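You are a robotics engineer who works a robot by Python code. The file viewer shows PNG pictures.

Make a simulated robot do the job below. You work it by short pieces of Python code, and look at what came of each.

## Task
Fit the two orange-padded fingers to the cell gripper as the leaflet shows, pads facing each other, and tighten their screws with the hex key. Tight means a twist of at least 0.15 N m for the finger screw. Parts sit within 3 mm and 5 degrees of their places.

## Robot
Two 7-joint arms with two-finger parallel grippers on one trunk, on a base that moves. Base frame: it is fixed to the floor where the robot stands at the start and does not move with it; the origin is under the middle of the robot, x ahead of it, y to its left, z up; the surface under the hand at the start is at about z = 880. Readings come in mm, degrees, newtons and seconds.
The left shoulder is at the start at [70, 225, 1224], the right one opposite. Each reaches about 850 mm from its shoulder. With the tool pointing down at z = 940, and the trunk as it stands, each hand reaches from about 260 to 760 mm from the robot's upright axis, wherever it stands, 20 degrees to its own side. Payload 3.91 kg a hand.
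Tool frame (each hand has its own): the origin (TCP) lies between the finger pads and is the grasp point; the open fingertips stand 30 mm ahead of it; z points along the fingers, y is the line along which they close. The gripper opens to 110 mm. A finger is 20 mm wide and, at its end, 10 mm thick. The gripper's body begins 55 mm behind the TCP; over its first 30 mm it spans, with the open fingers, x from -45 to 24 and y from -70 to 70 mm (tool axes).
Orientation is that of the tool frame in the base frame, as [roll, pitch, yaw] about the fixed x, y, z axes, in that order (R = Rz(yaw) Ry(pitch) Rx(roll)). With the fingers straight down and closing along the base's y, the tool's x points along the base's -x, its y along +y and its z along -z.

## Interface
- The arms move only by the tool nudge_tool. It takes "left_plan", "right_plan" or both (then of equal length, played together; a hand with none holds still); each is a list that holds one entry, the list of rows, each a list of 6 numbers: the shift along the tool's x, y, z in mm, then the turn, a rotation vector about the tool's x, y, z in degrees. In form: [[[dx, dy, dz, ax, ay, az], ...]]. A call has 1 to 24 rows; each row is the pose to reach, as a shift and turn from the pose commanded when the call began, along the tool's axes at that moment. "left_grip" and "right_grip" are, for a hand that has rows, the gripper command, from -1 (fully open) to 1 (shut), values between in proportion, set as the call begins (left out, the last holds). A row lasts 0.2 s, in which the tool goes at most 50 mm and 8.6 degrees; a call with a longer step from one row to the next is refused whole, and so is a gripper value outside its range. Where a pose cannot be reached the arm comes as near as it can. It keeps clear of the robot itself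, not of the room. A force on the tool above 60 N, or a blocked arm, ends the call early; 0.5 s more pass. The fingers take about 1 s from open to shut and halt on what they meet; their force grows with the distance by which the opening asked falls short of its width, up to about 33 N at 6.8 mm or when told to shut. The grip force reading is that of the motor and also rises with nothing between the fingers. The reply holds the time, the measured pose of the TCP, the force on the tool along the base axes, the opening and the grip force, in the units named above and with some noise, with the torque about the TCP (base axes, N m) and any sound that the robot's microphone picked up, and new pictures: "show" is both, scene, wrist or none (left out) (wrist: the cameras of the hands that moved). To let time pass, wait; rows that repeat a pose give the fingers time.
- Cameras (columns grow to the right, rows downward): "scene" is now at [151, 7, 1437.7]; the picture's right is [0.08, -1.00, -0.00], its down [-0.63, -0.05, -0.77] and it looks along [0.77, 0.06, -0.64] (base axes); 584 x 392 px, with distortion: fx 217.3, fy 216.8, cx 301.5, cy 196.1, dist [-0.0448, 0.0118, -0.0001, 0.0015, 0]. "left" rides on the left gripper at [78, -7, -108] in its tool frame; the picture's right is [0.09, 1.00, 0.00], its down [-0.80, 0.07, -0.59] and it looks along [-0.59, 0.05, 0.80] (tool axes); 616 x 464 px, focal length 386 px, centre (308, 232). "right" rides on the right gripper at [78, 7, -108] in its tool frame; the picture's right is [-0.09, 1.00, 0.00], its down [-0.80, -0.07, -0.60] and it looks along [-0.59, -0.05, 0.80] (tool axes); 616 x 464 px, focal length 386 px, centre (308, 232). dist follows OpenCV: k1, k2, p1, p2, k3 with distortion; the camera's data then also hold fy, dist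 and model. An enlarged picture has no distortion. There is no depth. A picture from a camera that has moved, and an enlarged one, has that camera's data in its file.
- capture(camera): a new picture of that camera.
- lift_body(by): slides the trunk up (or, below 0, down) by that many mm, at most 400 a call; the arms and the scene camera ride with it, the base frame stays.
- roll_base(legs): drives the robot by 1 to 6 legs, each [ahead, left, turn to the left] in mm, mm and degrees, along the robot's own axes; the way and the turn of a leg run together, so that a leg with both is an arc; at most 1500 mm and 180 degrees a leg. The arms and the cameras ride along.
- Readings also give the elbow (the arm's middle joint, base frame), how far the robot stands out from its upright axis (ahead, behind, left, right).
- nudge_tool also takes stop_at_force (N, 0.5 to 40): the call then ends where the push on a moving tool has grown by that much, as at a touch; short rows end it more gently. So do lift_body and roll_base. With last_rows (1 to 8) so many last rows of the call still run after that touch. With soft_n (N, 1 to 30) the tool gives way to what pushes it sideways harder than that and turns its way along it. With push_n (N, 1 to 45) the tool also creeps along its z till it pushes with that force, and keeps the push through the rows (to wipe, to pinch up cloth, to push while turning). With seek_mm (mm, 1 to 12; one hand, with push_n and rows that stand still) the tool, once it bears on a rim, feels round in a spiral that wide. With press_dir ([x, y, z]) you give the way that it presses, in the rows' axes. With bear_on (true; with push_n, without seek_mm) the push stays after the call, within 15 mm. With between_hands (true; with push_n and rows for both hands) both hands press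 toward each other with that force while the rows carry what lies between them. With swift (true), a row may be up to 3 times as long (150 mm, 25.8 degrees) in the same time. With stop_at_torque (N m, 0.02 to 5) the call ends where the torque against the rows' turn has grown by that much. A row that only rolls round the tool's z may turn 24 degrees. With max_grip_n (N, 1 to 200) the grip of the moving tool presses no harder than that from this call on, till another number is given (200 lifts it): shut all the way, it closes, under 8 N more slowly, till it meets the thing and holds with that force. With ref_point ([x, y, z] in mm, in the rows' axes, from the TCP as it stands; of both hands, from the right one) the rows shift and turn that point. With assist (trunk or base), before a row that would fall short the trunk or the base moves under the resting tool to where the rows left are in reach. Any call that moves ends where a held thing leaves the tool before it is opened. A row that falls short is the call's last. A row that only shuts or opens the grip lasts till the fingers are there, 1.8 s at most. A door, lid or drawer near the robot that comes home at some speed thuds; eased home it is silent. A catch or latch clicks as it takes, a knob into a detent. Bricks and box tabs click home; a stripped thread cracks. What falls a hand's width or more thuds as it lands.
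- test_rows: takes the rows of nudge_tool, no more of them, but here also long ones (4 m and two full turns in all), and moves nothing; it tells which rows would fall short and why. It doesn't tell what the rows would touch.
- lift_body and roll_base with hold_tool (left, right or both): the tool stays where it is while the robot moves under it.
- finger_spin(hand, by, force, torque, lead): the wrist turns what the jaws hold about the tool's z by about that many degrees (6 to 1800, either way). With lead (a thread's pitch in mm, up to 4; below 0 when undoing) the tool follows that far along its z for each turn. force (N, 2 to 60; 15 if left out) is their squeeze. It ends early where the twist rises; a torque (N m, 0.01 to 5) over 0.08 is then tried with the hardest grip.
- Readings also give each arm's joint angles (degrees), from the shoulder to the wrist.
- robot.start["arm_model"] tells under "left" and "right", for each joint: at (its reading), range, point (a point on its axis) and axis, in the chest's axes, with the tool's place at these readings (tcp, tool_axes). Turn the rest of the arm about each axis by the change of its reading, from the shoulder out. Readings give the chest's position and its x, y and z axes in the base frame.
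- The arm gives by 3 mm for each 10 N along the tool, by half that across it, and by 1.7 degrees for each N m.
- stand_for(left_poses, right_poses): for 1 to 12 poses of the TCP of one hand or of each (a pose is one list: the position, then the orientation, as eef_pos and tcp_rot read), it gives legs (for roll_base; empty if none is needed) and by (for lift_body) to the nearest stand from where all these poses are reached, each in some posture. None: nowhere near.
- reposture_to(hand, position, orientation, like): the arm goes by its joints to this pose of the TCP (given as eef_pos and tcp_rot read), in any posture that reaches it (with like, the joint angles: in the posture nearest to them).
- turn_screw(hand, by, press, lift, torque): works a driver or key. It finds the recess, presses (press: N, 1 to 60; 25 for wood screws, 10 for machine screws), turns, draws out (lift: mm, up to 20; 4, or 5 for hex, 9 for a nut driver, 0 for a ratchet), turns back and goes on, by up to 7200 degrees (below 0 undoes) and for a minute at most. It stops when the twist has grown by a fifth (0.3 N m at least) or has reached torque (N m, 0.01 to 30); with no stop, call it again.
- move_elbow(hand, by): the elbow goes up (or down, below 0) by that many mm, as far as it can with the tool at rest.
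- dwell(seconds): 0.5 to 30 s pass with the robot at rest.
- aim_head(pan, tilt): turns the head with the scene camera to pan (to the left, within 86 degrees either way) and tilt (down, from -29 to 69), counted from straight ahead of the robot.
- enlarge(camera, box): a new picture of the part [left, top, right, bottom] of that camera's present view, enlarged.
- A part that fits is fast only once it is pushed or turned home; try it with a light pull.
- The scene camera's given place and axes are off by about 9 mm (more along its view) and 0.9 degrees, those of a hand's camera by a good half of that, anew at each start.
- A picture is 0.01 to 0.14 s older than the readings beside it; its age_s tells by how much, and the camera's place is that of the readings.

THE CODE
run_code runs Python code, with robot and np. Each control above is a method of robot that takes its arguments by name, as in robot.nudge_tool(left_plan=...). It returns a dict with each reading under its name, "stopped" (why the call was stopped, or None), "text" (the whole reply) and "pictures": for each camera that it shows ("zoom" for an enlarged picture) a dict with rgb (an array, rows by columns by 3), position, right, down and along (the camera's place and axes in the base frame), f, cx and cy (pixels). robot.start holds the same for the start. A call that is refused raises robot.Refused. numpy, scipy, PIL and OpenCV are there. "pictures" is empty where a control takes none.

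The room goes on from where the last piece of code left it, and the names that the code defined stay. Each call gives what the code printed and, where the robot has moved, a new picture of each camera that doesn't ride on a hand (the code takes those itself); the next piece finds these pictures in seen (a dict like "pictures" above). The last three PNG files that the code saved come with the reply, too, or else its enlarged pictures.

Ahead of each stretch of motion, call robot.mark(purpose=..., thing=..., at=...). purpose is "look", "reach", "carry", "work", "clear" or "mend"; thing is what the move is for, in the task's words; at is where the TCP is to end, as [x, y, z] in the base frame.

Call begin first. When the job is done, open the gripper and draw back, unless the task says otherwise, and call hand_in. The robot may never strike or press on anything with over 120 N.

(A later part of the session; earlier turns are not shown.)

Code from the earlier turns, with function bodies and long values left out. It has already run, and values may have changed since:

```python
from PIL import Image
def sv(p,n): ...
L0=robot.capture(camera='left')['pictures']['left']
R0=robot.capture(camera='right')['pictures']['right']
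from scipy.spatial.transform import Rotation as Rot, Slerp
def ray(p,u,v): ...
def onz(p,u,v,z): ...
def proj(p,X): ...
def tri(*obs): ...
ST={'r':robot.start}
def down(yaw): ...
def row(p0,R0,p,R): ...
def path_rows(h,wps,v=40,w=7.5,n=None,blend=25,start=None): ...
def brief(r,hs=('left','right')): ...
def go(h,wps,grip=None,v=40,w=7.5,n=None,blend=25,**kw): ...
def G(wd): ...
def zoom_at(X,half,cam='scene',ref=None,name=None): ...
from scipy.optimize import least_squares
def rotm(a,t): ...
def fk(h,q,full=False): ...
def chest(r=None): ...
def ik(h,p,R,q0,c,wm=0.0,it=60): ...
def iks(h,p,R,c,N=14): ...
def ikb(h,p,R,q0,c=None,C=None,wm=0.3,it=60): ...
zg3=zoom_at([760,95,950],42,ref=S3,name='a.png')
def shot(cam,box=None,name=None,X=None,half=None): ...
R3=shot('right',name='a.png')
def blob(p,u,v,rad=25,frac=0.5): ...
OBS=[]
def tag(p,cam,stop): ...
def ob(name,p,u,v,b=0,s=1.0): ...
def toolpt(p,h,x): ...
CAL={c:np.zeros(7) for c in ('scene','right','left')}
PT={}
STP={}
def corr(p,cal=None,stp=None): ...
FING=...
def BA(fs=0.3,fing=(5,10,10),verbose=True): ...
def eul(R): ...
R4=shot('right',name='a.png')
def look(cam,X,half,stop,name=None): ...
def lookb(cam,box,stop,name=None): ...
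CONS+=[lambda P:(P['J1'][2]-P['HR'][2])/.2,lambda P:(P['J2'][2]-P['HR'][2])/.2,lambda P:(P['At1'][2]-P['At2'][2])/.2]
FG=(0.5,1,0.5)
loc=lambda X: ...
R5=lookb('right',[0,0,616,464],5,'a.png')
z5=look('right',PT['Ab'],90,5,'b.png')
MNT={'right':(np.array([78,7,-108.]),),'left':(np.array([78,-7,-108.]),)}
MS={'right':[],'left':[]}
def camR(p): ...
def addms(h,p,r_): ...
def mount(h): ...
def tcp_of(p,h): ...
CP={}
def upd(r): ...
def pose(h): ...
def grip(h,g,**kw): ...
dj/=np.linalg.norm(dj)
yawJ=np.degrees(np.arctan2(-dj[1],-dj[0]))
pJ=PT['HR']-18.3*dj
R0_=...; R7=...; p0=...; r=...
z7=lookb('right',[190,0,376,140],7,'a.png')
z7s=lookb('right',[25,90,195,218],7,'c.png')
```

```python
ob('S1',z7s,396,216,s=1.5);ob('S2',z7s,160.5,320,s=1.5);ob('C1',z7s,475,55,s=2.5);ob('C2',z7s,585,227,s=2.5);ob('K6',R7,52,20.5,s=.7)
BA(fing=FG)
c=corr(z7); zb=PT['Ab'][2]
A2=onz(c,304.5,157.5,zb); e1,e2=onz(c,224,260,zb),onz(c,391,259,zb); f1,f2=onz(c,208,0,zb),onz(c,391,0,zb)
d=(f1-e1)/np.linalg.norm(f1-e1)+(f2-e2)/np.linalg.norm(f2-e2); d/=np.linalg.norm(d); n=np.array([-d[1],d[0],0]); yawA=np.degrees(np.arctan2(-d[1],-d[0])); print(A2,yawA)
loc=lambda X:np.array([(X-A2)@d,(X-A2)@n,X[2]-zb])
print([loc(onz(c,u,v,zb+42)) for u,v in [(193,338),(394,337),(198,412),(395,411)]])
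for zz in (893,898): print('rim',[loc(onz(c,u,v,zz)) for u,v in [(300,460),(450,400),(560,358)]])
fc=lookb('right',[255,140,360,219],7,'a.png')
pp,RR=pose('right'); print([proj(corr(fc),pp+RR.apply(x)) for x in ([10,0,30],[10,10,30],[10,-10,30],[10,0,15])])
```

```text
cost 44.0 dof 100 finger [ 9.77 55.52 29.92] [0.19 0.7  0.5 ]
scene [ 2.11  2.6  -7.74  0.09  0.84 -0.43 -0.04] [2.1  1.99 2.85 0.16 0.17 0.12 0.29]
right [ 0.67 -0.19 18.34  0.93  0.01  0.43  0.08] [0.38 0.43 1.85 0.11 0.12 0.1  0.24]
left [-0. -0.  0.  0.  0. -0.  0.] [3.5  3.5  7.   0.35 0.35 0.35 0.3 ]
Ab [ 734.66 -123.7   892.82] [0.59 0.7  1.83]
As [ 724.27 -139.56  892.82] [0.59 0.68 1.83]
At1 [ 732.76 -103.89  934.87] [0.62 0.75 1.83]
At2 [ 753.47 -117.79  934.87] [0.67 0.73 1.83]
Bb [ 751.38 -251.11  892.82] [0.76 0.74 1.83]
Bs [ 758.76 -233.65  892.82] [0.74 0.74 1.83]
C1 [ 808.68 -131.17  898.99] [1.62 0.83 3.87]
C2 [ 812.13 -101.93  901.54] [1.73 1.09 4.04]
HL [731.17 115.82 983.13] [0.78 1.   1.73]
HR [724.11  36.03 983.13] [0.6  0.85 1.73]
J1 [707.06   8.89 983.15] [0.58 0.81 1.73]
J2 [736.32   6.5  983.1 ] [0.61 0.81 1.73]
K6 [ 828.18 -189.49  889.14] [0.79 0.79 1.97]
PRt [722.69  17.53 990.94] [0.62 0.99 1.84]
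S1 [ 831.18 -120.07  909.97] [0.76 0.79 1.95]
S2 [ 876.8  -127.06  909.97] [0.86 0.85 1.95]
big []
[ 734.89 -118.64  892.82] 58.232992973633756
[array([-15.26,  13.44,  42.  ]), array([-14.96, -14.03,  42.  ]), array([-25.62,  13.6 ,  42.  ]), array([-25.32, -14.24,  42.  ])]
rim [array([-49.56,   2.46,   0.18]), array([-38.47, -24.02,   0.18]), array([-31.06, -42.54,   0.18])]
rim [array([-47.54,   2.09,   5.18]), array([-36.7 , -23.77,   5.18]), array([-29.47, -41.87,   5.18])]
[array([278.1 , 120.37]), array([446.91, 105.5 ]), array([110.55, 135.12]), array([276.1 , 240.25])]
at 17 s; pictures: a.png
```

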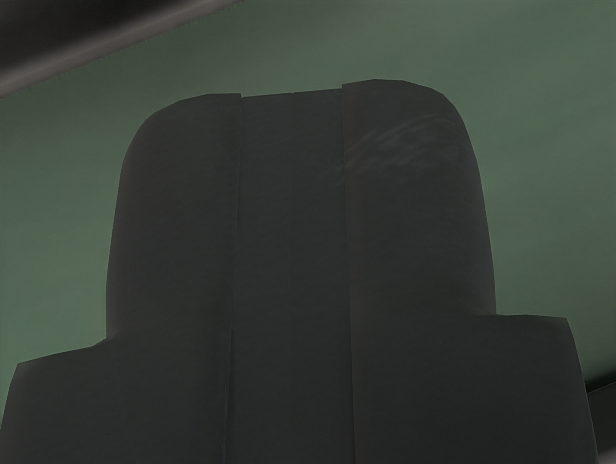

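```python
def toolpt(p,h,x):
    if '_t' not in p or p['_n']!=len(MS[h]): p['_t']=tcp_of(p,h); p['_n']=len(MS[h])
    return p['_t'][0]+p['_t'][1].apply(x)
FING.append((fc,'right',(1,0),(291,92)))
BA(fing=FG,verbose=False); print(CAL)
A2=onz(corr(z7),304.5,157.5,PT['Ab'][2]); print(A2)
pA=A2-18*d; pA[2]=PT['Ab'][2]+26
robot.mark(purpose='mend',thing='first orange-padded finger',at=list(map(float,pA)))
r=go('right',[(pA+[0,0,65],down(yawA)),(pA,down(yawA))],grip=G(42),v=14,blend=12)
print(pose('right')[0],eul(pose('right')[1]),pA)
R8=lookb('right',[0,0,616,464],8,'a.png'); s8=look('scene',pA,40,8,'b.png')
```

```text
cost 42.7 dof 102 finger [ 9.86 56.11 29.97] [0.19 0.73 0.5 ]
{'scene': array([ 1.98,  1.07, -9.35,  0.11,  0.84, -0.41, -0.03]), 'right': array([-0.04,  1.41, 17.  ,  0.93,  0.07,  0.46,  0.06]), 'left': array([-0., -0., -0., -0.,  0.,  0.,  0.])}
[ 735.59 -118.57  894.58]
t 19.8 stopped None
  right [745.0, -104.1, 919.5] [179.7, 0.2, -121.7] F [0.3, 0.4, 0.1] M [0.01, 0.0, -0.02] w 42.0 0.1 q [101.5, 33.0, -127.5, 87.8, -58.9, 10.9, 91.1]
   right joints allow a turn about the tool's z of [90.0, -270.0]
[ 745.02 -104.01  919.59] [179.73538886561684, 0.09024360075092985, -121.66724627235389] [ 745.06 -103.27  920.58]
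at 20 s; pictures: scene, a.png, b.png
```

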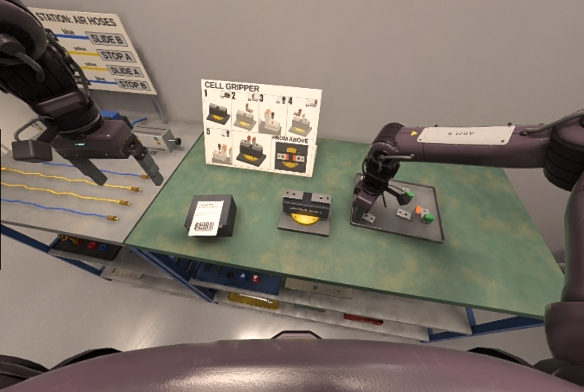

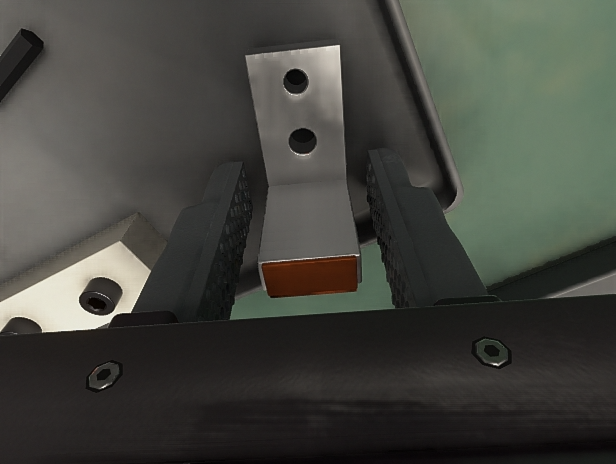

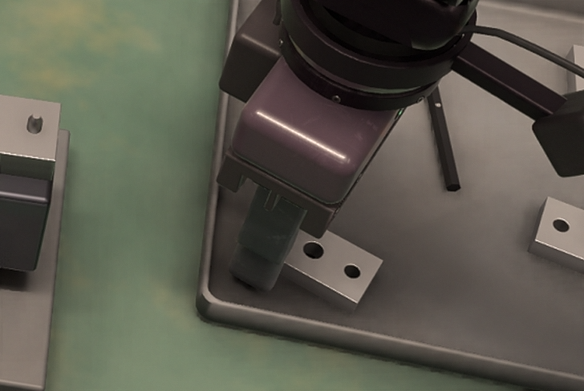

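```python
z8=lookb('right',[205,35,395,178],8)
r=upd(robot.nudge_tool(right_plan=[[[0]*6]*6],right_grip=1)); brief(r,('right',))
R9=lookb('right',[0,0,616,464],9,'a.png'); z9=lookb('right',[205,35,395,178],9,'b.png'); sv(z8,'c.png')
```

```text
t 21.8 stopped None
  right [745.3, -104.3, 919.3] [180.0, 0.0, -121.6] F [-0.2, 0.4, -0.2] M [0.01, 0.01, -0.01] w 27.7 32.9 q [101.5, 33.1, -127.5, 87.8, -58.9, 10.6, 91.1]
   left_mean force [-0.05, -0.08, 0.11]
   right_mean force [-0.02, -0.05, 0.0]
   right joints allow a turn about the tool's z of [90.0, -270.0]
at 22 s; pictures: scene, a.png, b.png, c.png
```

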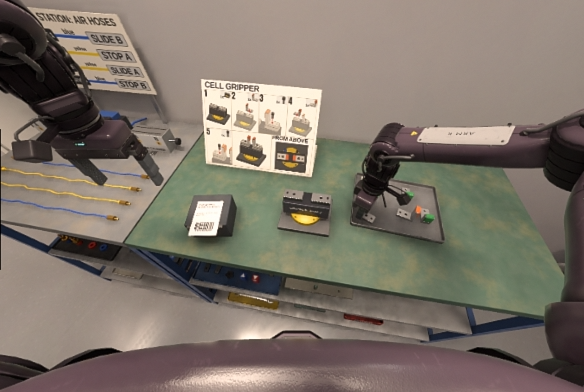

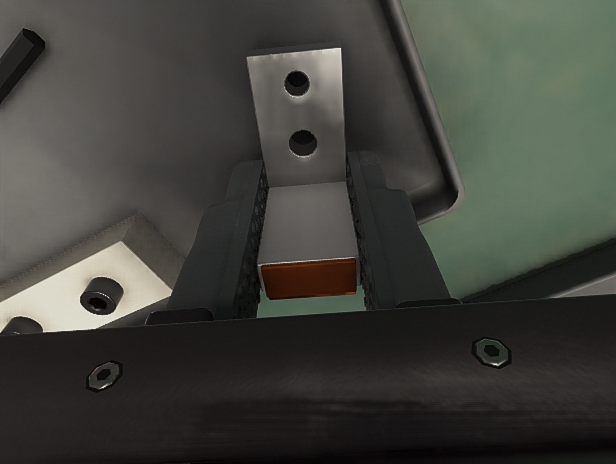

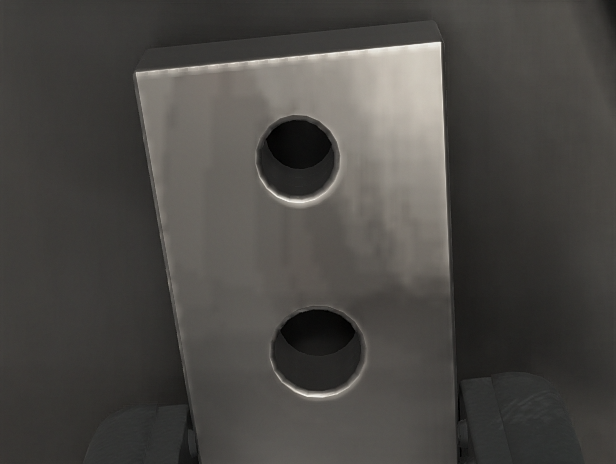

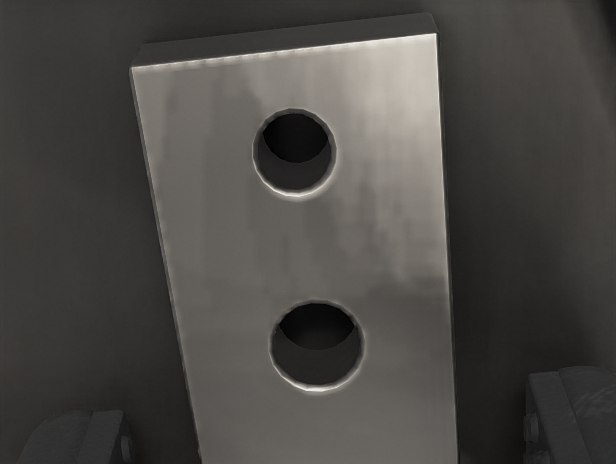

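```python
p9,R9_=pose('right')
robot.mark(purpose='carry',thing='first orange-padded finger',at=[726,54,1020])
r=go('right',[(p9+[0,0,30],R9_)],v=8)
z10=lookb('right',[205,35,395,178],10,'a.png'); s10=look('scene',pA+[0,0,20],40,10,'b.png')
```

```text
t 23.3 stopped None
  right [741.9, -105.0, 949.5] [180.0, 0.0, -121.6] F [-0.6, -0.3, -1.2] M [0.01, -0.01, 0.04] w 27.7 33.2 q [104.9, 34.8, -126.0, 90.5, -62.2, 11.8, 91.4]
   right joints allow a turn about the tool's z of [90.0, -270.0]
at 23 s; pictures: scene, a.png, b.png
```

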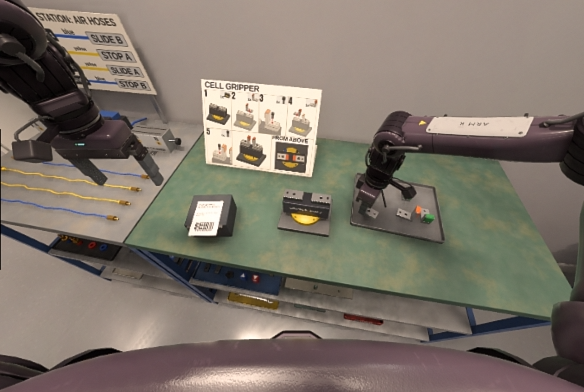

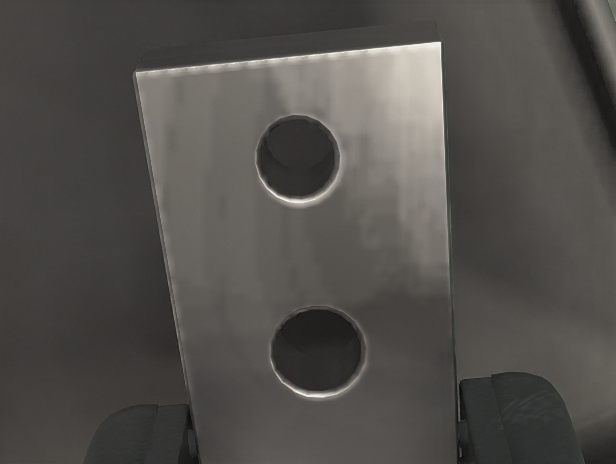

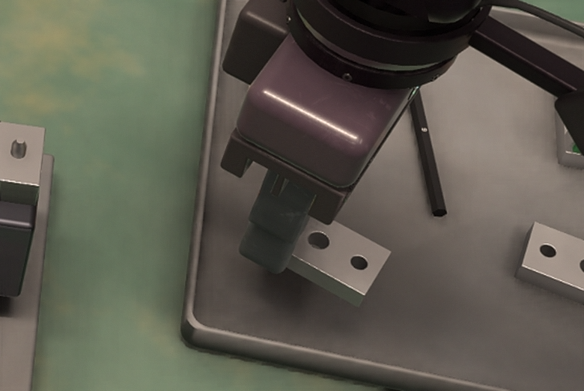

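```python
zb=PT['Ab'][2]; p9,R9_=tcp_of(z9,'right'); c=corr(z9)
hb=R9_.inv().apply(onz(c,319,353.5,zb)-p9); hs=R9_.inv().apply(onz(c,298.5,160.5,zb)-p9); print(hb,hs)
Rj=down(yawJ); pJ=PT['HR']+[0,0,10]-Rj.apply(hb); print(pJ)
robot.mark(purpose='carry',thing='first orange-padded finger',at=list(map(float,pJ)))
r=go('right',[([738,-70,1050],down(70)),(pJ+[0,-15,34],down(yawJ-1)),(pJ+[0,0,15],Rj)],v=22,blend=20)
print(pose('right')[0],eul(pose('right')[1]),pJ)
R11=lookb('right',[0,0,616,464],11,'a.png'); z11=lookb('right',[205,35,395,178],11,'b.png'); s11=look('scene',PT['HR']+[0,10,15],36,11,'c.png')
```

```text
[15.25  0.11 27.17] [34.68  0.11 27.12]
[ 726.26   51.38 1022.21]
t 27.2 stopped None
  right [727.7, 51.9, 1036.9] [179.8, -0.3, -95.0] F [0.6, -0.4, -1.2] M [0.0, 0.02, -0.01] w 27.7 33.1 q [111.9, 13.1, -118.6, 85.5, -68.5, 23.0, 81.3]
   right joints allow a turn about the tool's z of [90.0, -270.0]
[ 729.51   51.09 1038.43] [179.792972453336, -0.33448867014609307, -95.1290577812863] [ 726.26   51.38 1022.21]
at 27 s; pictures: scene, a.png, b.png, c.png
```

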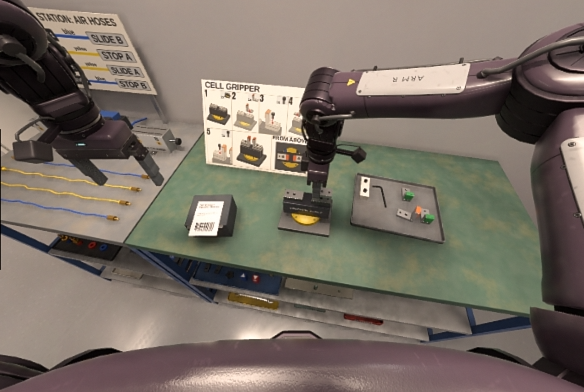

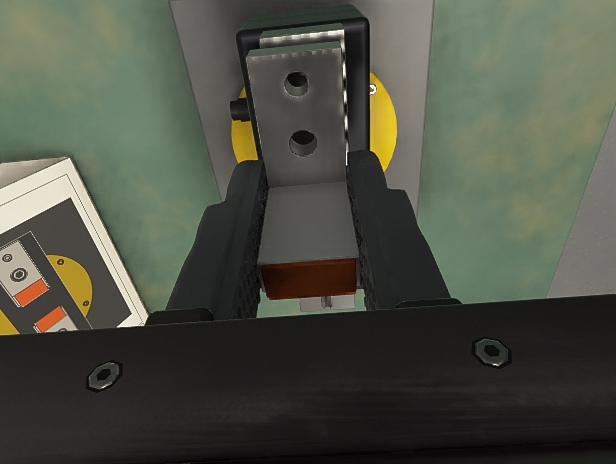

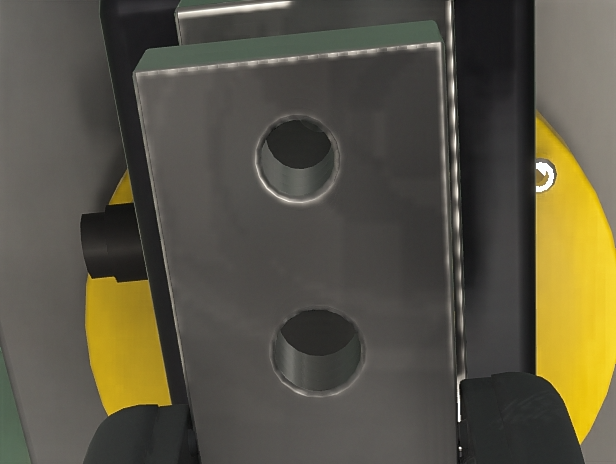

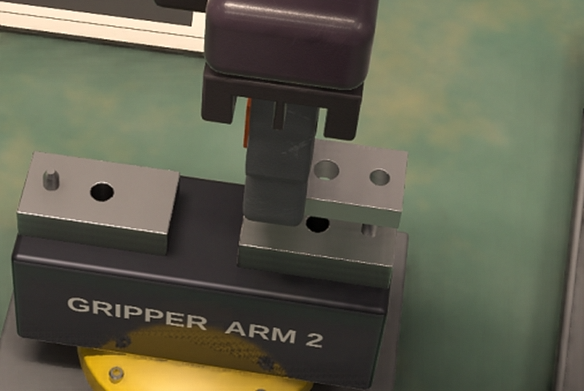

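```python
z11b=lookb('right',[240,10,360,100],11,'a.png'); z11c=lookb('right',[275,265,380,344],11,'b.png')
for n_ in ('J1','J2'): print(n_,proj(corr(z11b),PT[n_]))
p11,R11_=tcp_of(z11b,'right')
print(proj(corr(s11),p11+R11_.apply(hb)),proj(corr(s11),p11+R11_.apply(hs)),proj(corr(s11),PT['HL']),blob(s11,101,191,20))
print(z11b['position'],R11['position'],CP['right']['position'])
Image.fromarray(s11['rgb']).crop((220,120,440,290)).resize((880,680),Image.BICUBIC).save('c.png')
```

```text
J1 [546.18 117.39]
J2 [117.12 166.2 ]
[325.37 171.47] [380.06 178.99] [101.7  192.11] [101.49 191.97  17.59  23.39]
[ 716.4  -25.  1147.4] [ 716.4  -25.  1147.4] [ 716.4  -25.  1147.4]
at 27 s; pictures: a.png, b.png, c.png
```

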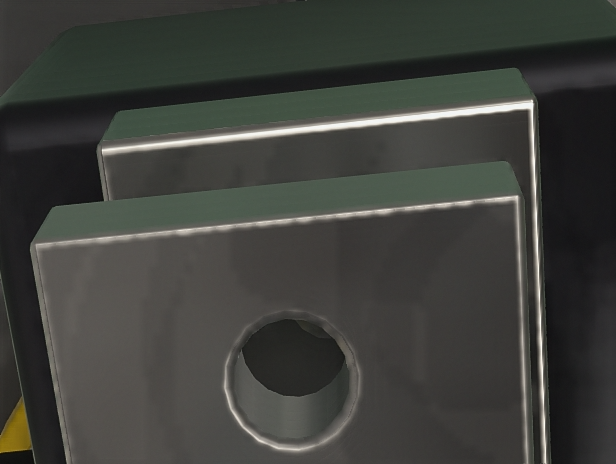

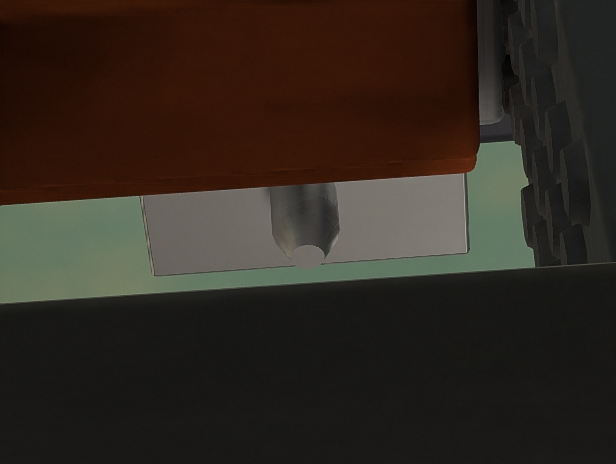

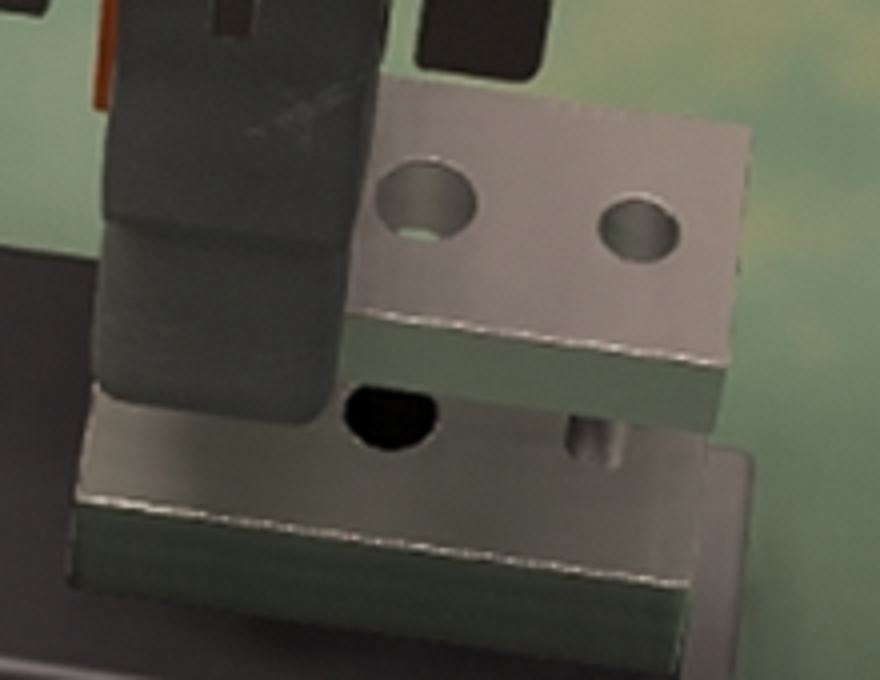

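```python
import inspect
ob('J1',z11b,535,101,s=2.5);ob('J2',z11b,99,149,s=2.5);ob('PLt',z11c,308.5,257,s=2);ob('PLt',s11,51,173,s=2);ob('PLt',zg3,170,177,s=2)
ob('HL',s11,101.5,192);ob('HR',s11,220+391.5/4-.5,120+414/4-.5)
ob('h11b',s11,220+426/4-.5,120+199/4-.5);ob('h11s',s11,220+639/4-.5,120+229/4-.5);ob('h11b',z11,318.5,353,s=1.5);ob('h11s',z11,298,160,s=1.5)
CONS+=[lambda P:(P['PLt'][2]-P['PRt'][2])/.1,lambda P:(P['PLt']+P['PRt']-P['HL']-P['HR'])[0]/.1,lambda P:(P['PLt']+P['PRt']-P['HL']-P['HR'])[1]/.1]
SN=np.array([.7,.7,.7,.12,.12,.12])
def BA(fs=0.3,fing=(0.5,1,0.5),verbose=True,show=None):
    names=sorted({o[0] for o in OBS}); stops=sorted({(o[1]['cam'],o[1]['stop']) for o in OBS},key=str); cams=list(CAL)
    for n in names:
        if n not in PT: PT[n]=tri(*[(corr(p),u,v) for m,p,u,v,s in OBS if m==n])[0]
    x0=np.r_[np.concatenate([CAL[c] for c in cams]),np.concatenate([STP.get(s,np.zeros(6)) for s in stops]),np.concatenate([PT[n] for n in names]),10,55,30]
    def un(x):
        cal={c:x[7*i:7*i+7] for i,c in enumerate(cams)}; k=7*len(cams)
        st={s:x[k+6*i:k+6*i+6] for i,s in enumerate(stops)}; k+=6*len(stops)
        return cal,st,{n:x[k+3*i:k+3*i+3] for i,n in enumerate(names)},x[-3:]
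    def res(x):
        cal,st,P,fg=un(x); r=[]; ch={}
        for n,p,u,v,s in OBS:
            if id(p) not in ch: ch[id(p)]=corr(p,cal[p['cam']],st[(p['cam'],p['stop'])])
            r+=list((proj(ch[id(p)],P[n])-[u+.5,v+.5])/(s*0.7))
        for p,h,(a,b),uv in FING: r+=list((proj(corr(p,cal[h],np.zeros(6)),toolpt(p,h,fg*[a,b,1]))-uv)/5)
        r+=list((fg-[10,55.5,30])/fing)
        for c in cams: r+=list(cal[c]/(np.array([6,6,15,.6,.6,.6,fs]) if c=='scene' else np.array([3.5,3.5,12,.5,.5,.5,fs])))
        for s in stops: r+=list(st[s]/SN)
        r+=[f(P) for f in CONS]
        return np.array(r)
    s=least_squares(res,x0,x_scale='jac',loss='soft_l1',f_scale=2,max_nfev=15); cal,st,P,fg=un(s.x)
    sd=np.sqrt(np.diag(np.linalg.pinv(s.jac.T@s.jac))); cs,_,Ps,fgs=un(sd)
    CAL.update(cal);STP.update(st);PT.update(P); ST['fg']=fg
    print('cost',round(2*s.cost,1),'dof',len(s.fun)-len(s.x),'finger',fg,fgs)
    if verbose:
        for c in cams: print(c,cal[c],cs[c])
        for n in (show or names): print(n,P[n],Ps[n])
    print('big',[(o[0],o[1]['cam'],o[1]['stop'],s.fun[2*i:2*i+2].round(1)) for i,o in enumerate(OBS) if np.abs(s.fun[2*i:2*i+2]).max()>2.5])
BA()
dj=PT['PRt']-PT['PLt']; print(np.linalg.norm(dj)); dj[2]=0; dj/=np.linalg.norm(dj); yawJ=np.degrees(np.arctan2(-dj[1],-dj[0])); print(yawJ)
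print(PT['HR']-PT['h11b'],PT['PRt']-PT['h11s']); print({k:v for k,v in STP.items()})
```

```text
cost 29.8 dof 118 finger [ 9.74 55.43 29.98] [0.18 0.71 0.5 ]
scene [ 2.5   1.   -8.18  0.09  0.77 -0.34 -0.01] [2.19 2.14 3.1  0.19 0.19 0.14 0.29]
right [-0.06  1.23 18.82  0.99  0.1   0.49  0.04] [0.44 0.49 1.89 0.14 0.15 0.11 0.25]
left [ 0.  0.  0.  0. -0.  0. -0.] [ 3.5  3.5 12.   0.5  0.5  0.5  0.3]
Ab [ 735.63 -123.3   893.46] [0.68 0.8  1.98]
As [ 725.24 -139.16  893.46] [0.69 0.78 1.98]
At1 [ 733.85 -103.46  935.3 ] [0.68 0.83 1.96]
At2 [ 754.55 -117.39  935.3 ] [0.73 0.82 1.96]
Bb [ 752.18 -250.7   893.45] [0.9  0.87 1.98]
Bs [ 759.58 -233.26  893.45] [0.88 0.86 1.98]
C1 [ 809.63 -130.81  899.58] [1.68 0.95 3.96]
C2 [ 813.24 -101.51  901.79] [1.79 1.19 4.17]
HL [732.39 116.15 984.08] [0.69 1.13 1.85]
HR [725.26  36.26 984.08] [0.61 0.95 1.85]
J1 [708.19   9.1  984.1 ] [0.59 0.88 1.85]
J2 [737.48   6.61 984.07] [0.61 0.9  1.86]
K6 [ 829.04 -189.11  889.77] [0.94 0.93 2.13]
PLt [733.76 134.73 991.88] [0.7  1.2  1.86]
PRt [723.87  17.68 991.89] [0.62 0.94 1.86]
S1 [ 832.09 -119.74  910.65] [0.88 0.92 2.11]
S2 [ 877.63 -126.74  910.65] [1.02 0.99 2.11]
h11b [ 727.56   35.73 1012.45] [0.62 0.97 1.86]
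h11s [ 725.89   16.94 1012.45] [0.62 0.92 1.89]
big []
117.46469492680569
85.16975184462392
[ -2.31   0.53 -28.38] [ -2.01   0.74 -20.57]
{('right', 0): array([ 0.11,  0.23,  0.1 , -0.03,  0.01,  0.01]), ('right', 3): array([-0.12, -0.35, -0.13,  0.06,  0.03,  0.  ]), ('scene', 0): array([ 0.06,  0.04, -0.04, -0.02,  0.03, -0.  ]), ('scene', 1): array([-0.01, -0.06,  0.11, -0.02, -0.01, -0.03]), ('scene', 3): array([-0.01,  0.06, -0.1 ,  0.03,  0.01, -0.  ]), ('right', 4): array([-0.44,  1.19,  0.04, -0.09, -0.04,  0.05]), ('right', 5): array([-0.13, -0.27, -0.1 ,  0.02, -0.02, -0.01]), ('right', 7): array([ 0.08, -0.39, -0.5 ,  0.08, -0.02, -0.01]), ('right', 11): array([ 0.33,  0.06,  0.78, -0.01,  0.03,  0.  ]), ('scene', 11): array([-0.  , -0.03,  0.01,  0.01, -0.  ,  0.02])}
at 27 s; pictures: none, as the robot has not moved
```

```python
def truepose(p,h):
    q=corr(p,np.zeros(7)); return tcp_of(q,h)
pt,Rt=truepose(z11,'right'); hs=Rt.inv().apply(PT['h11s']-pt); hb=Rt.inv().apply(PT['h11b']-pt); print(hs,hb)
Rj=down(yawJ); seat=np.r_[PT['PRt'][:2],PT['HR'][2]+10]-Rj.apply(hs); print(seat,pt)
rows=[row(pt,Rt,seat+[0,0,h],Rj) for h in (14,11,9,7,5,3,1.5,0,-1,-2,-3,-4)]
robot.mark(purpose='carry',thing='first orange-padded finger',at=list(map(float,seat)))
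r=upd(robot.nudge_tool(right_plan=[rows],stop_at_force=6)); brief(r,('right',))
z12=lookb('right',[205,10,395,153],12,'a.png'); s12=look('scene',PT['HR']+[0,10,15],33,12,'b.png')
```

```text
[34.74  0.12 25.58] [15.88  0.12 25.47]
[ 726.92   52.29 1019.66] [ 729.22   51.67 1037.84]
t 30.1 stopped stopped in row 12 (right hand): the force on the tool changed by as much as was asked; the commanded pose now lies on the row's line, as far along as the tool got
  right [726.4, 50.8, 1019.3] [-179.9, 0.4, -95.1] F [0.8, 0.4, -0.3] M [0.02, 0.05, 0.0] w 27.7 33.3 q [109.9, 13.9, -118.8, 86.4, -66.9, 20.4, 81.9]
   right joints allow a turn about the tool's z of [90.0, -270.0]
   stopped in row 12 (right hand) the force on the tool changed by as much as was asked; the commanded pose now lies on the row's line, as far along as the tool got
at 30 s; pictures: scene, a.png, b.png
```

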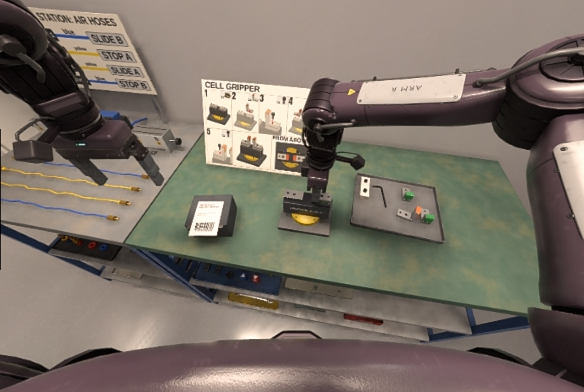

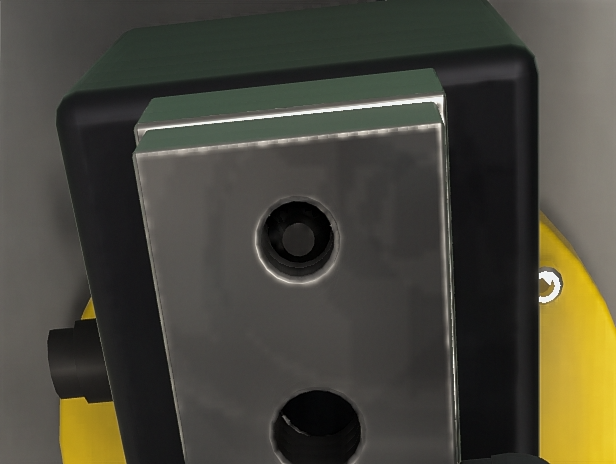

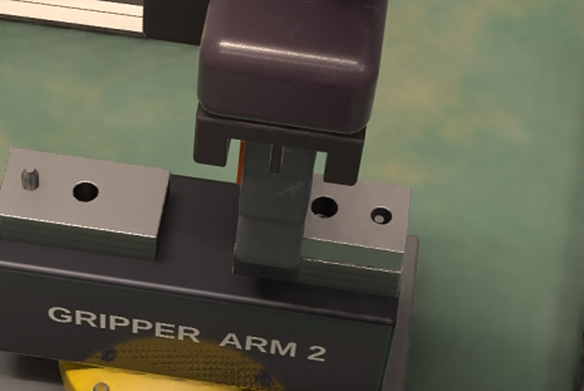

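```python
p12,R12_=pose('right'); seat1=p12.copy()
robot.mark(purpose='clear',thing='first orange-padded finger',at=list(map(float,p12+[0,0,40])))
r=grip('right',G(38))
z13=lookb('right',[205,25,395,168],13,'a.png')
pS=PT['S1']+[0,0,23.3]
robot.mark(purpose='reach',thing='first finger screw',at=list(map(float,pS)))
p0,R0_=pose('right')
r=go('right',[(p0+dj*10+[0,0,35],Rj),(p0+dj*70+[5,0,40],Rj),(pS+[-5,8,55],Rj),(pS+[0,0,14],Rj)],v=30,blend=22)
print(pose('right')[0],pS)
R14=lookb('right',[0,0,616,464],14,'b.png'); z14=look('right',PT['S1'],75,14,'c.png'); print(proj(corr(z14),PT['S1']))
s14=look('scene',PT['S1']+[0,0,10],30,14)
```

```text
t 30.9 stopped None
  right [724.9, 51.9, 1019.1] [-179.9, 0.3, -95.0] F [0.8, -0.6, -0.2] M [-0.02, 0.01, -0.01] w 37.6 0.0 q [109.8, 13.8, -118.8, 86.4, -66.9, 20.4, 82.0]
   left_mean force [-0.3, -0.12, 0.08]
   right_mean force [0.49, 0.46, -0.05]
   right joints allow a turn about the tool's z of [90.0, -270.0]
t 33.7 stopped None
  right [833.0, -120.7, 949.0] [-179.9, 0.3, -94.6] F [-0.8, -0.5, 0.9] M [-0.01, 0.02, 0.0] w 37.6 0.1 q [99.3, 24.0, -126.0, 62.4, -64.0, 22.0, 50.3]
   right joints allow a turn about the tool's z of [130.0, -230.0]
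[ 832.54 -120.43  950.97] [ 832.09 -119.74  933.95]
[308.04 231.77]
at 34 s; pictures: scene, a.png, b.png, c.png
```

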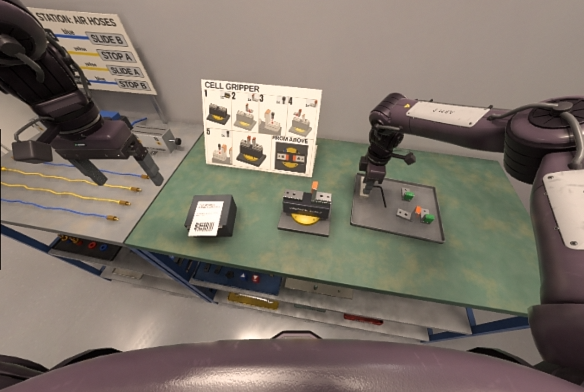

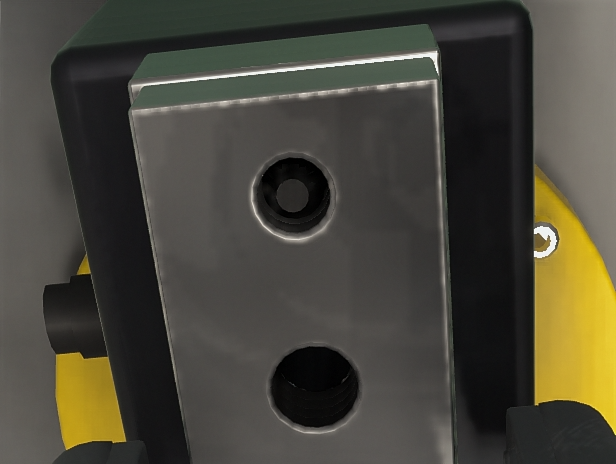

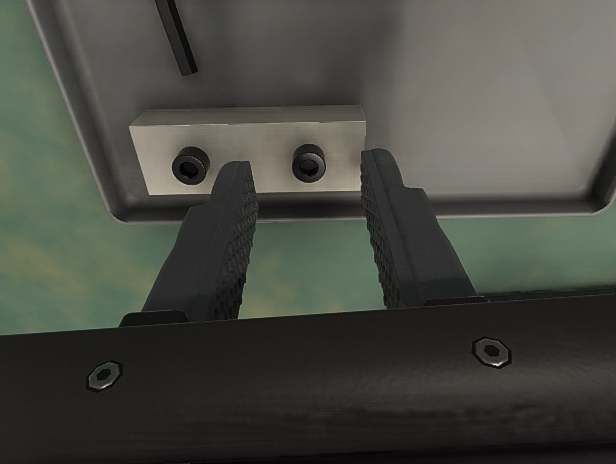

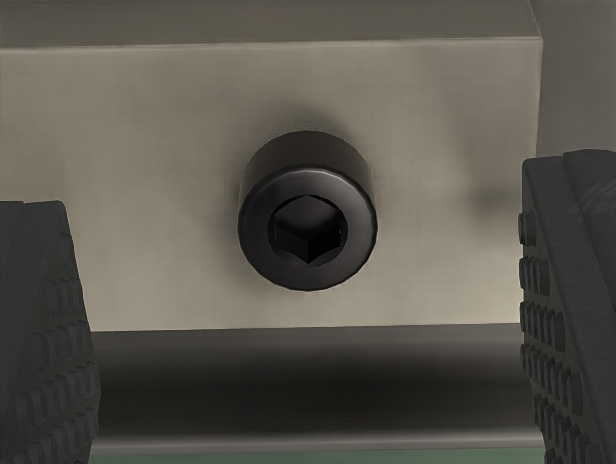

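```python
z14b=lookb('right',[120,105,250,203],14,'c.png')
ob('S1',z14,307.5,228.5,s=1.5); ob('C1',z14,543,38,s=3); ob('S2',R14,188.7,169,s=.7)
BA(show=['S1','S2','C1','C2','HR','K6'])
pt,Rt=truepose(z14,'right'); print(pt,Rt.inv().apply(PT['S1']-pt))
c=corr(z14); print('dia',np.linalg.norm(onz(c,238,228,PT['S1'][2])-onz(c,378,228,PT['S1'][2])))
pS=PT['S1']+[0,0,23.0]
rows=path_rows('right',[(pS,Rj)],v=5,start=(pt,Rt))
r=upd(robot.nudge_tool(right_plan=[rows],right_grip=G(26),stop_at_force=4)); brief(r,('right',))
z15=look('right',PT['S1'],75,15,'a.png'); s15=look('scene',PT['S1']+[0,0,10],25,15,'b.png'); print(pS,pose('right')[0])
```

```text
cost 32.2 dof 124 finger [ 9.73 55.4  29.99] [0.18 0.68 0.5 ]
scene [ 2.33  0.86 -8.1   0.06  0.79 -0.33 -0.01] [2.17 2.1  3.09 0.18 0.18 0.14 0.29]
right [ 0.02  1.2  18.84  1.01  0.09  0.49  0.04] [0.42 0.48 1.81 0.13 0.15 0.11 0.24]
left [ 0.  0. -0. -0. -0.  0.  0.] [ 3.5  3.5 12.   0.5  0.5  0.5  0.3]
S1 [ 832.04 -119.8   910.42] [0.62 0.84 1.77]
S2 [ 877.53 -126.89  910.43] [0.74 0.9  1.77]
C1 [ 808.13 -131.17  902.64] [0.61 0.82 1.79]
C2 [ 812.94 -101.69  902.09] [1.67 1.11 3.93]
HR [725.19  36.2  983.97] [0.54 0.86 1.69]
K6 [ 828.91 -189.2   889.61] [0.73 0.87 1.82]
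big []
[ 832.57 -120.29  951.13] [-0.2   0.62 40.7 ]
dia 13.065605161972918
t 35.6 stopped stopped in row 6 (right hand): the force on the tool changed by as much as was asked; the commanded pose now lies on the row's line, as far along as the tool got
  right [832.4, -119.4, 934.3] [-180.0, -0.2, -94.9] F [0.6, -0.2, 0.1] M [0.04, -0.05, 0.03] w 25.7 0.1 q [97.2, 23.1, -126.1, 60.9, -63.2, 21.2, 50.6]
   right joints allow a turn about the tool's z of [140.0, -230.0]
   stopped in row 6 (right hand) the force on the tool changed by as much as was asked; the commanded pose now lies on the row's line, as far along as the tool got
[ 832.04 -119.8   933.42] [ 832.32 -119.36  935.8 ]
at 36 s; pictures: scene, c.png, a.png, b.png
```

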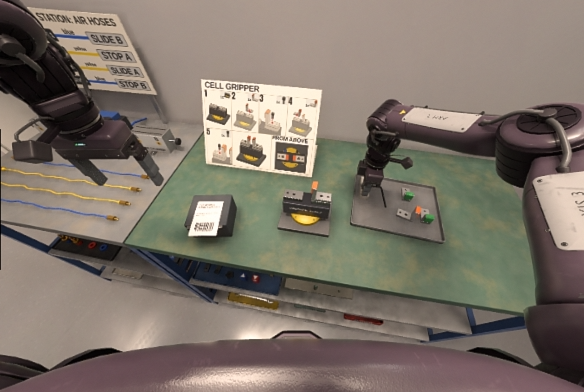

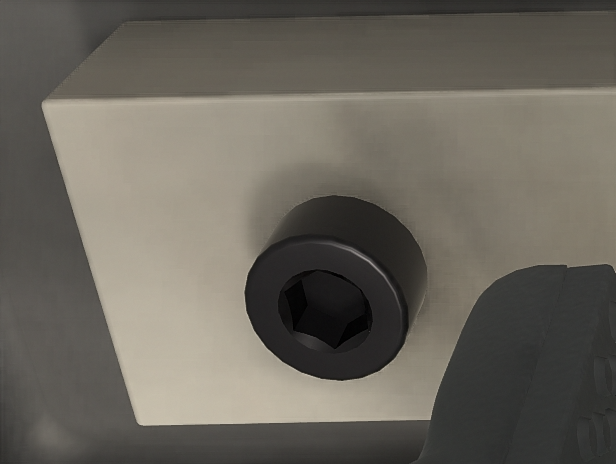

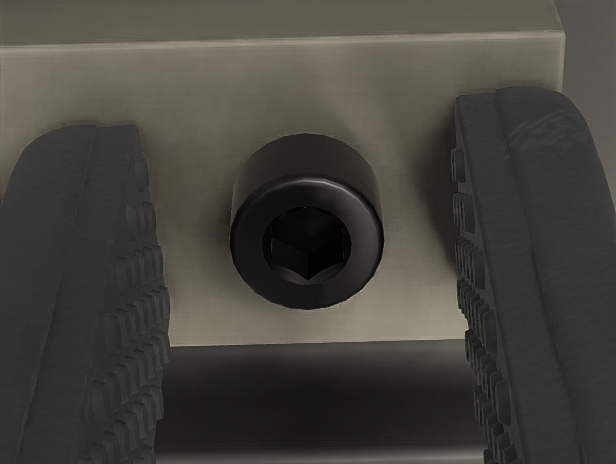

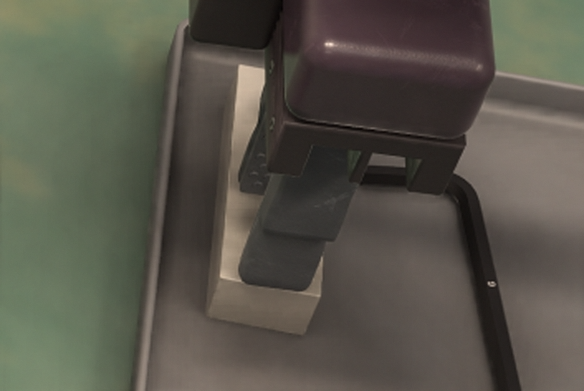

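```python
def intool(p,h,u,v,dia_px,dia):
    c=corr(p); pt,Rt=truepose(p,h); o,dd=ray(c,u+.5,v+.5); X=o+dd*(c['f']*dia/dia_px)/(dd@c['along']); return Rt.inv().apply(X-pt)
print(intool(z14,'right',307.5,228.5,140,13.06),intool(z15,'right',306.5,242,154,13.06))
def shut(h,n=4,**kw):
    r=upd(robot.nudge_tool(**{h+'_plan':[[[0]*6]*n],h+'_grip':1},**kw)); brief(r,(h,)); return r
r=shut('right')
z16=lookb('right',[240,130,380,235],16,'a.png')
if 9<r['right_width']<15:
    robot.mark(purpose='carry',thing='first finger screw',at=[725,36,1035])
    r=upd(robot.nudge_tool(right_plan=[[[0,0,-z,0,0,0] for z in (3,8,15,23,31,38,42)]])); brief(r,('right',))
    z17=lookb('right',[240,130,380,235],17,'b.png'); s17=look('scene',PT['S1']+[0,0,25],25,17,'c.png')
```

```text
[-0.19  0.63 40.59] [ 0.08  0.09 24.25]
t 37.3 stopped None
  right [832.6, -118.9, 934.5] [179.9, -0.3, -94.9] F [0.2, 0.9, 0.8] M [-0.03, -0.02, -0.02] w 11.5 33.0 q [97.1, 22.9, -126.1, 60.6, -63.2, 21.3, 50.6]
   left_mean force [-0.03, -0.06, -0.13]
   right_mean force [0.14, -0.2, 1.05]
   right joints allow a turn about the tool's z of [140.0, -230.0]
t 39.2 stopped None
  right [831.1, -119.4, 974.1] [179.9, -0.2, -94.9] F [-1.5, 0.5, -0.1] M [-0.01, -0.02, 0.0] w 11.5 32.9 q [101.6, 24.3, -124.7, 63.3, -67.4, 22.4, 50.1]
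   right joints allow a turn about the tool's z of [130.0, -230.0]
at 39 s; pictures: scene, a.png, b.png, c.png
```

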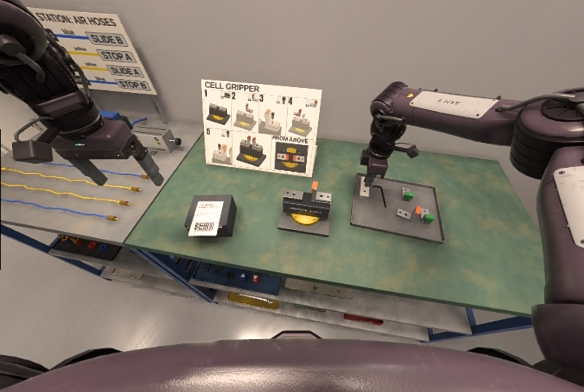

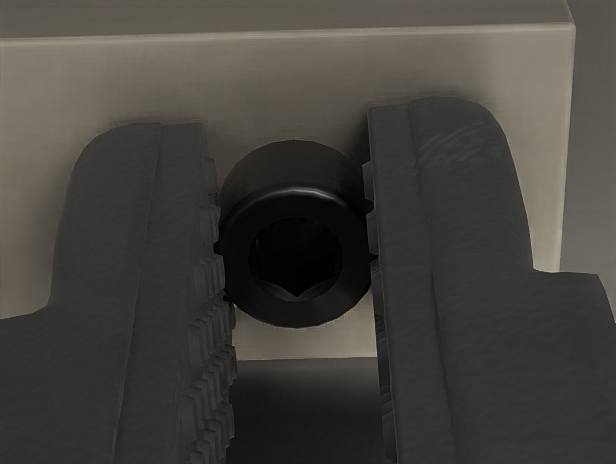

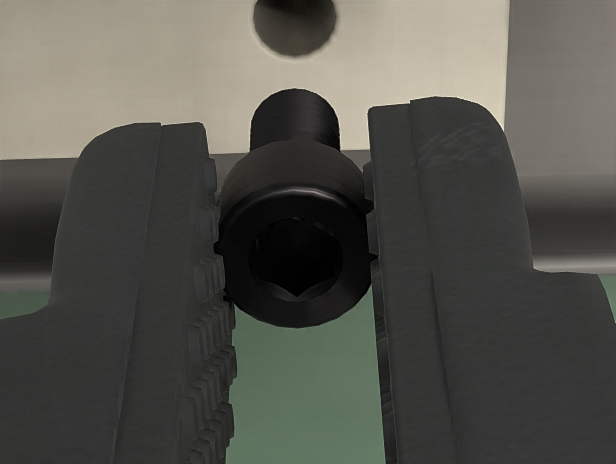

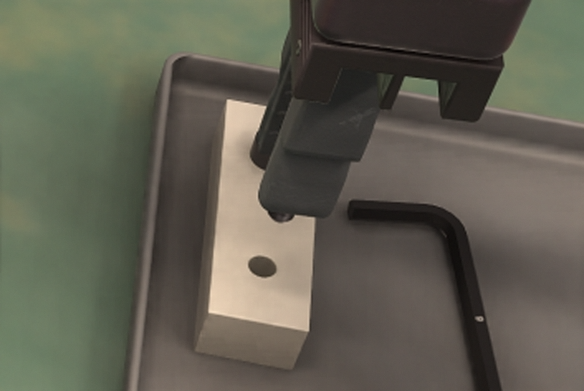

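```python
def toolray(p,h,u,v):
    pt,Rt=truepose(p,h); o,dd=ray(corr(p),u+.5,v+.5); return Rt.inv().apply(o-pt),Rt.inv().apply(dd)
def tplane(p,h,u,v,k,val):
    o,dd=toolray(p,h,u,v); return o+dd*(val-o[k])/dd[k]
hd=tplane(z17,'right',295.5,256.5,2,24.3); tip=tplane(z17,'right',295,129,0,hd[0]); print(hd,tip)
pH=PT['HR']+[0,0,10+6+tip[2]]
robot.mark(purpose='carry',thing='first finger screw',at=list(map(float,pH-[0,0,16])))
r=go('right',[(pH+dj*75+[25,0,10],Rj),(pH+dj*20+[0,0,8],Rj),(pH+dj*1,Rj)],v=24,blend=20)
R18=lookb('right',[0,0,616,464],18,'a.png'); z18=lookb('right',[225,50,385,170],18,'b.png'); s18=look('scene',PT['HR']+[0,10,25],30,18,'c.png')
```

```text
[-0.01 -0.19 24.3 ] [-0.01 -0.12 47.94]
t 42.2 stopped None
  right [723.2, 36.5, 1045.0] [179.9, -0.3, -94.9] F [-0.5, -0.3, 0.2] M [0.03, 0.03, 0.02] w 11.5 33.1 q [110.7, 17.4, -114.8, 88.3, -72.4, 20.1, 79.5]
   right joints allow a turn about the tool's z of [90.0, -270.0]
at 42 s; pictures: scene, a.png, b.png, c.png
```

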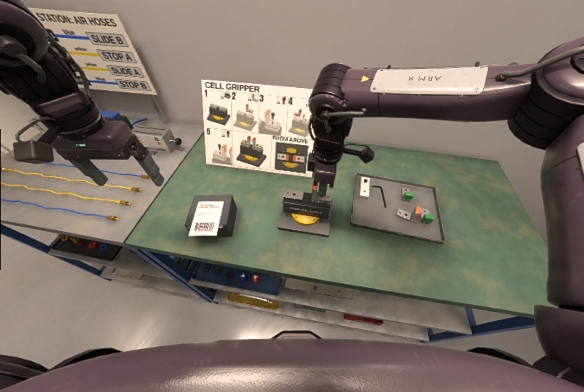

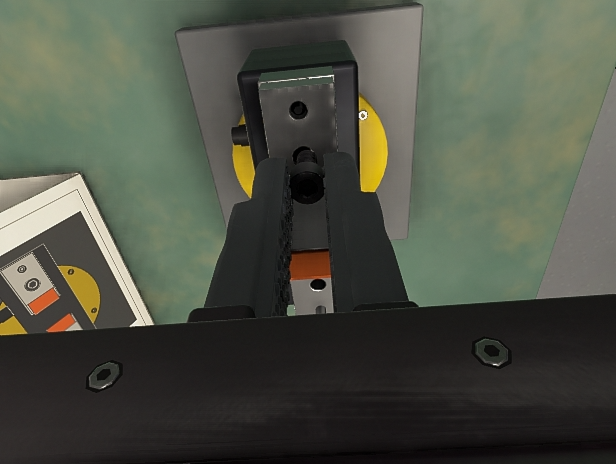

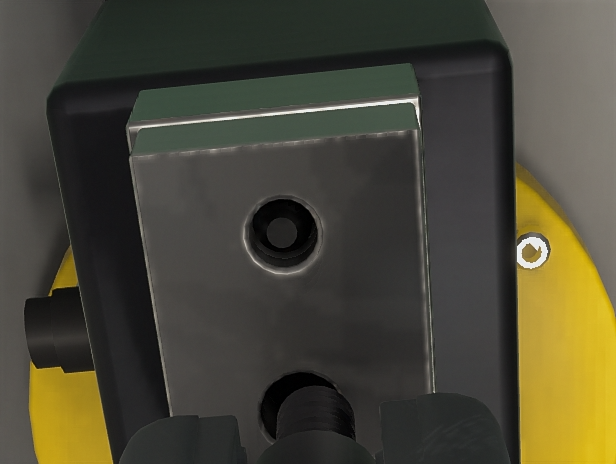

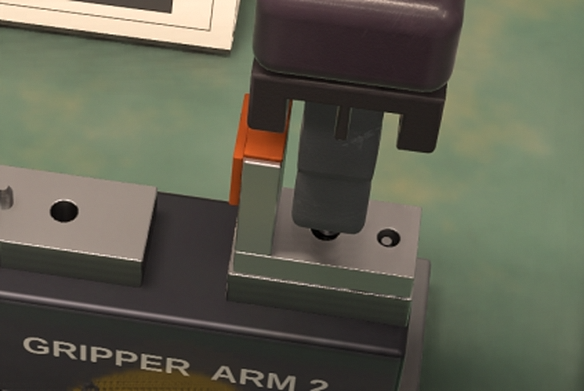

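```python
z18b=lookb('right',[265,245,370,324],18,'a.png')
ob('PRt',z18,281.5,232.5,s=1.5);ob('J1',z18,420,98,s=2.5);ob('J2',z18,126,126,s=2.5)
ob('HL',z18b,(317.5-265)*5.867,(284.5-245)*5.867,70,s=2)
ob('PRt',z13,292,195.5,s=1.5);ob('J1',z13,441,52,s=2.5);ob('J2',z13,129,85,s=2.5)
ob('F1s',z13,293,196,s=2);ob('F1s',z18,283,234.5,s=2);ob('F1s',s18,388,237.5);ob('HL',s18,64,210,22)
BA(show=['HR','HL','PRt','F1s'])
zf=PT['F1s'][2]; F1b=onz(corr(z13),315.5,388.5,zf); print(F1b)
pt,Rt=truepose(z18,'right'); print(pt,eul(Rt),'tip',pt+Rt.apply(tip))
```

```text
HL (308.0175, 231.7465) [310.53 231.32  66.33  92.08]
HL (64, 210) [ 63.66 211.26  21.01  28.18]
cost 39.5 dof 143 finger [ 9.78 55.66 29.99] [0.18 0.65 0.5 ]
scene [ 1.74  1.11 -8.06  0.08  0.85 -0.37 -0.02] [2.02 2.05 2.94 0.17 0.17 0.13 0.29]
right [ 0.16  1.14 18.12  0.96  0.07  0.46  0.08] [0.42 0.47 1.72 0.13 0.14 0.1  0.24]
left [ 0.  0. -0. -0.  0. -0.  0.] [ 3.5  3.5 12.   0.5  0.5  0.5  0.3]
HR [724.87  36.16 984.18] [0.44 0.82 1.65]
HL [731.96 115.93 984.18] [0.5  0.94 1.65]
PRt [723.39  17.35 992.23] [0.44 0.8  1.67]
F1s [723.11  16.86 994.37] [0.46 0.81 1.74]
big []
[724.68  35.49 994.37]
[ 723.27   35.81 1045.72] [179.95439674208674, -0.2510770156359949, -95.04132707077937] tip [723.33  35.59 997.78]
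at 42 s; pictures: a.png
```

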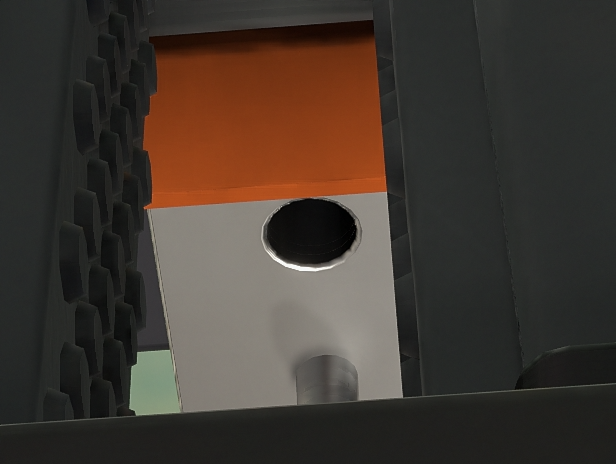

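```python
aim=np.array([724.85,35.95,PT['HR'][2]])-Rj.apply(tip)
rows=[row(pt,Rt,aim+[0,0,h],Rj) for h in (13,12,10.5,9,7,5,3,1.5,0,-1,-2,-3,-4,-5)]
r=upd(robot.nudge_tool(right_plan=[rows],stop_at_force=4)); brief(r,('right',)); print(aim,pose('right')[0])
z19=lookb('right',[225,60,385,180],19,'a.png'); s19=look('scene',PT['HR']+[0,10,25],30,19,'b.png')
```

```text
t 45.3 stopped stopped in row 13 (right hand): the force on the tool changed by as much as was asked; the commanded pose now lies on the row's line, as far along as the tool got
  right [724.6, 36.1, 1029.2] [180.0, 0.4, -94.8] F [-1.1, 2.2, 1.4] M [0.06, 0.11, 0.0] w 11.5 32.5 q [108.9, 17.8, -115.2, 88.1, -70.8, 18.5, 79.2]
   right joints allow a turn about the tool's z of [100.0, -270.0]
   stopped in row 13 (right hand) the force on the tool changed by as much as was asked; the commanded pose now lies on the row's line, as far along as the tool got
[ 724.73   35.96 1032.13] [ 724.47   35.48 1031.  ]
at 45 s; pictures: scene, a.png, b.png
```

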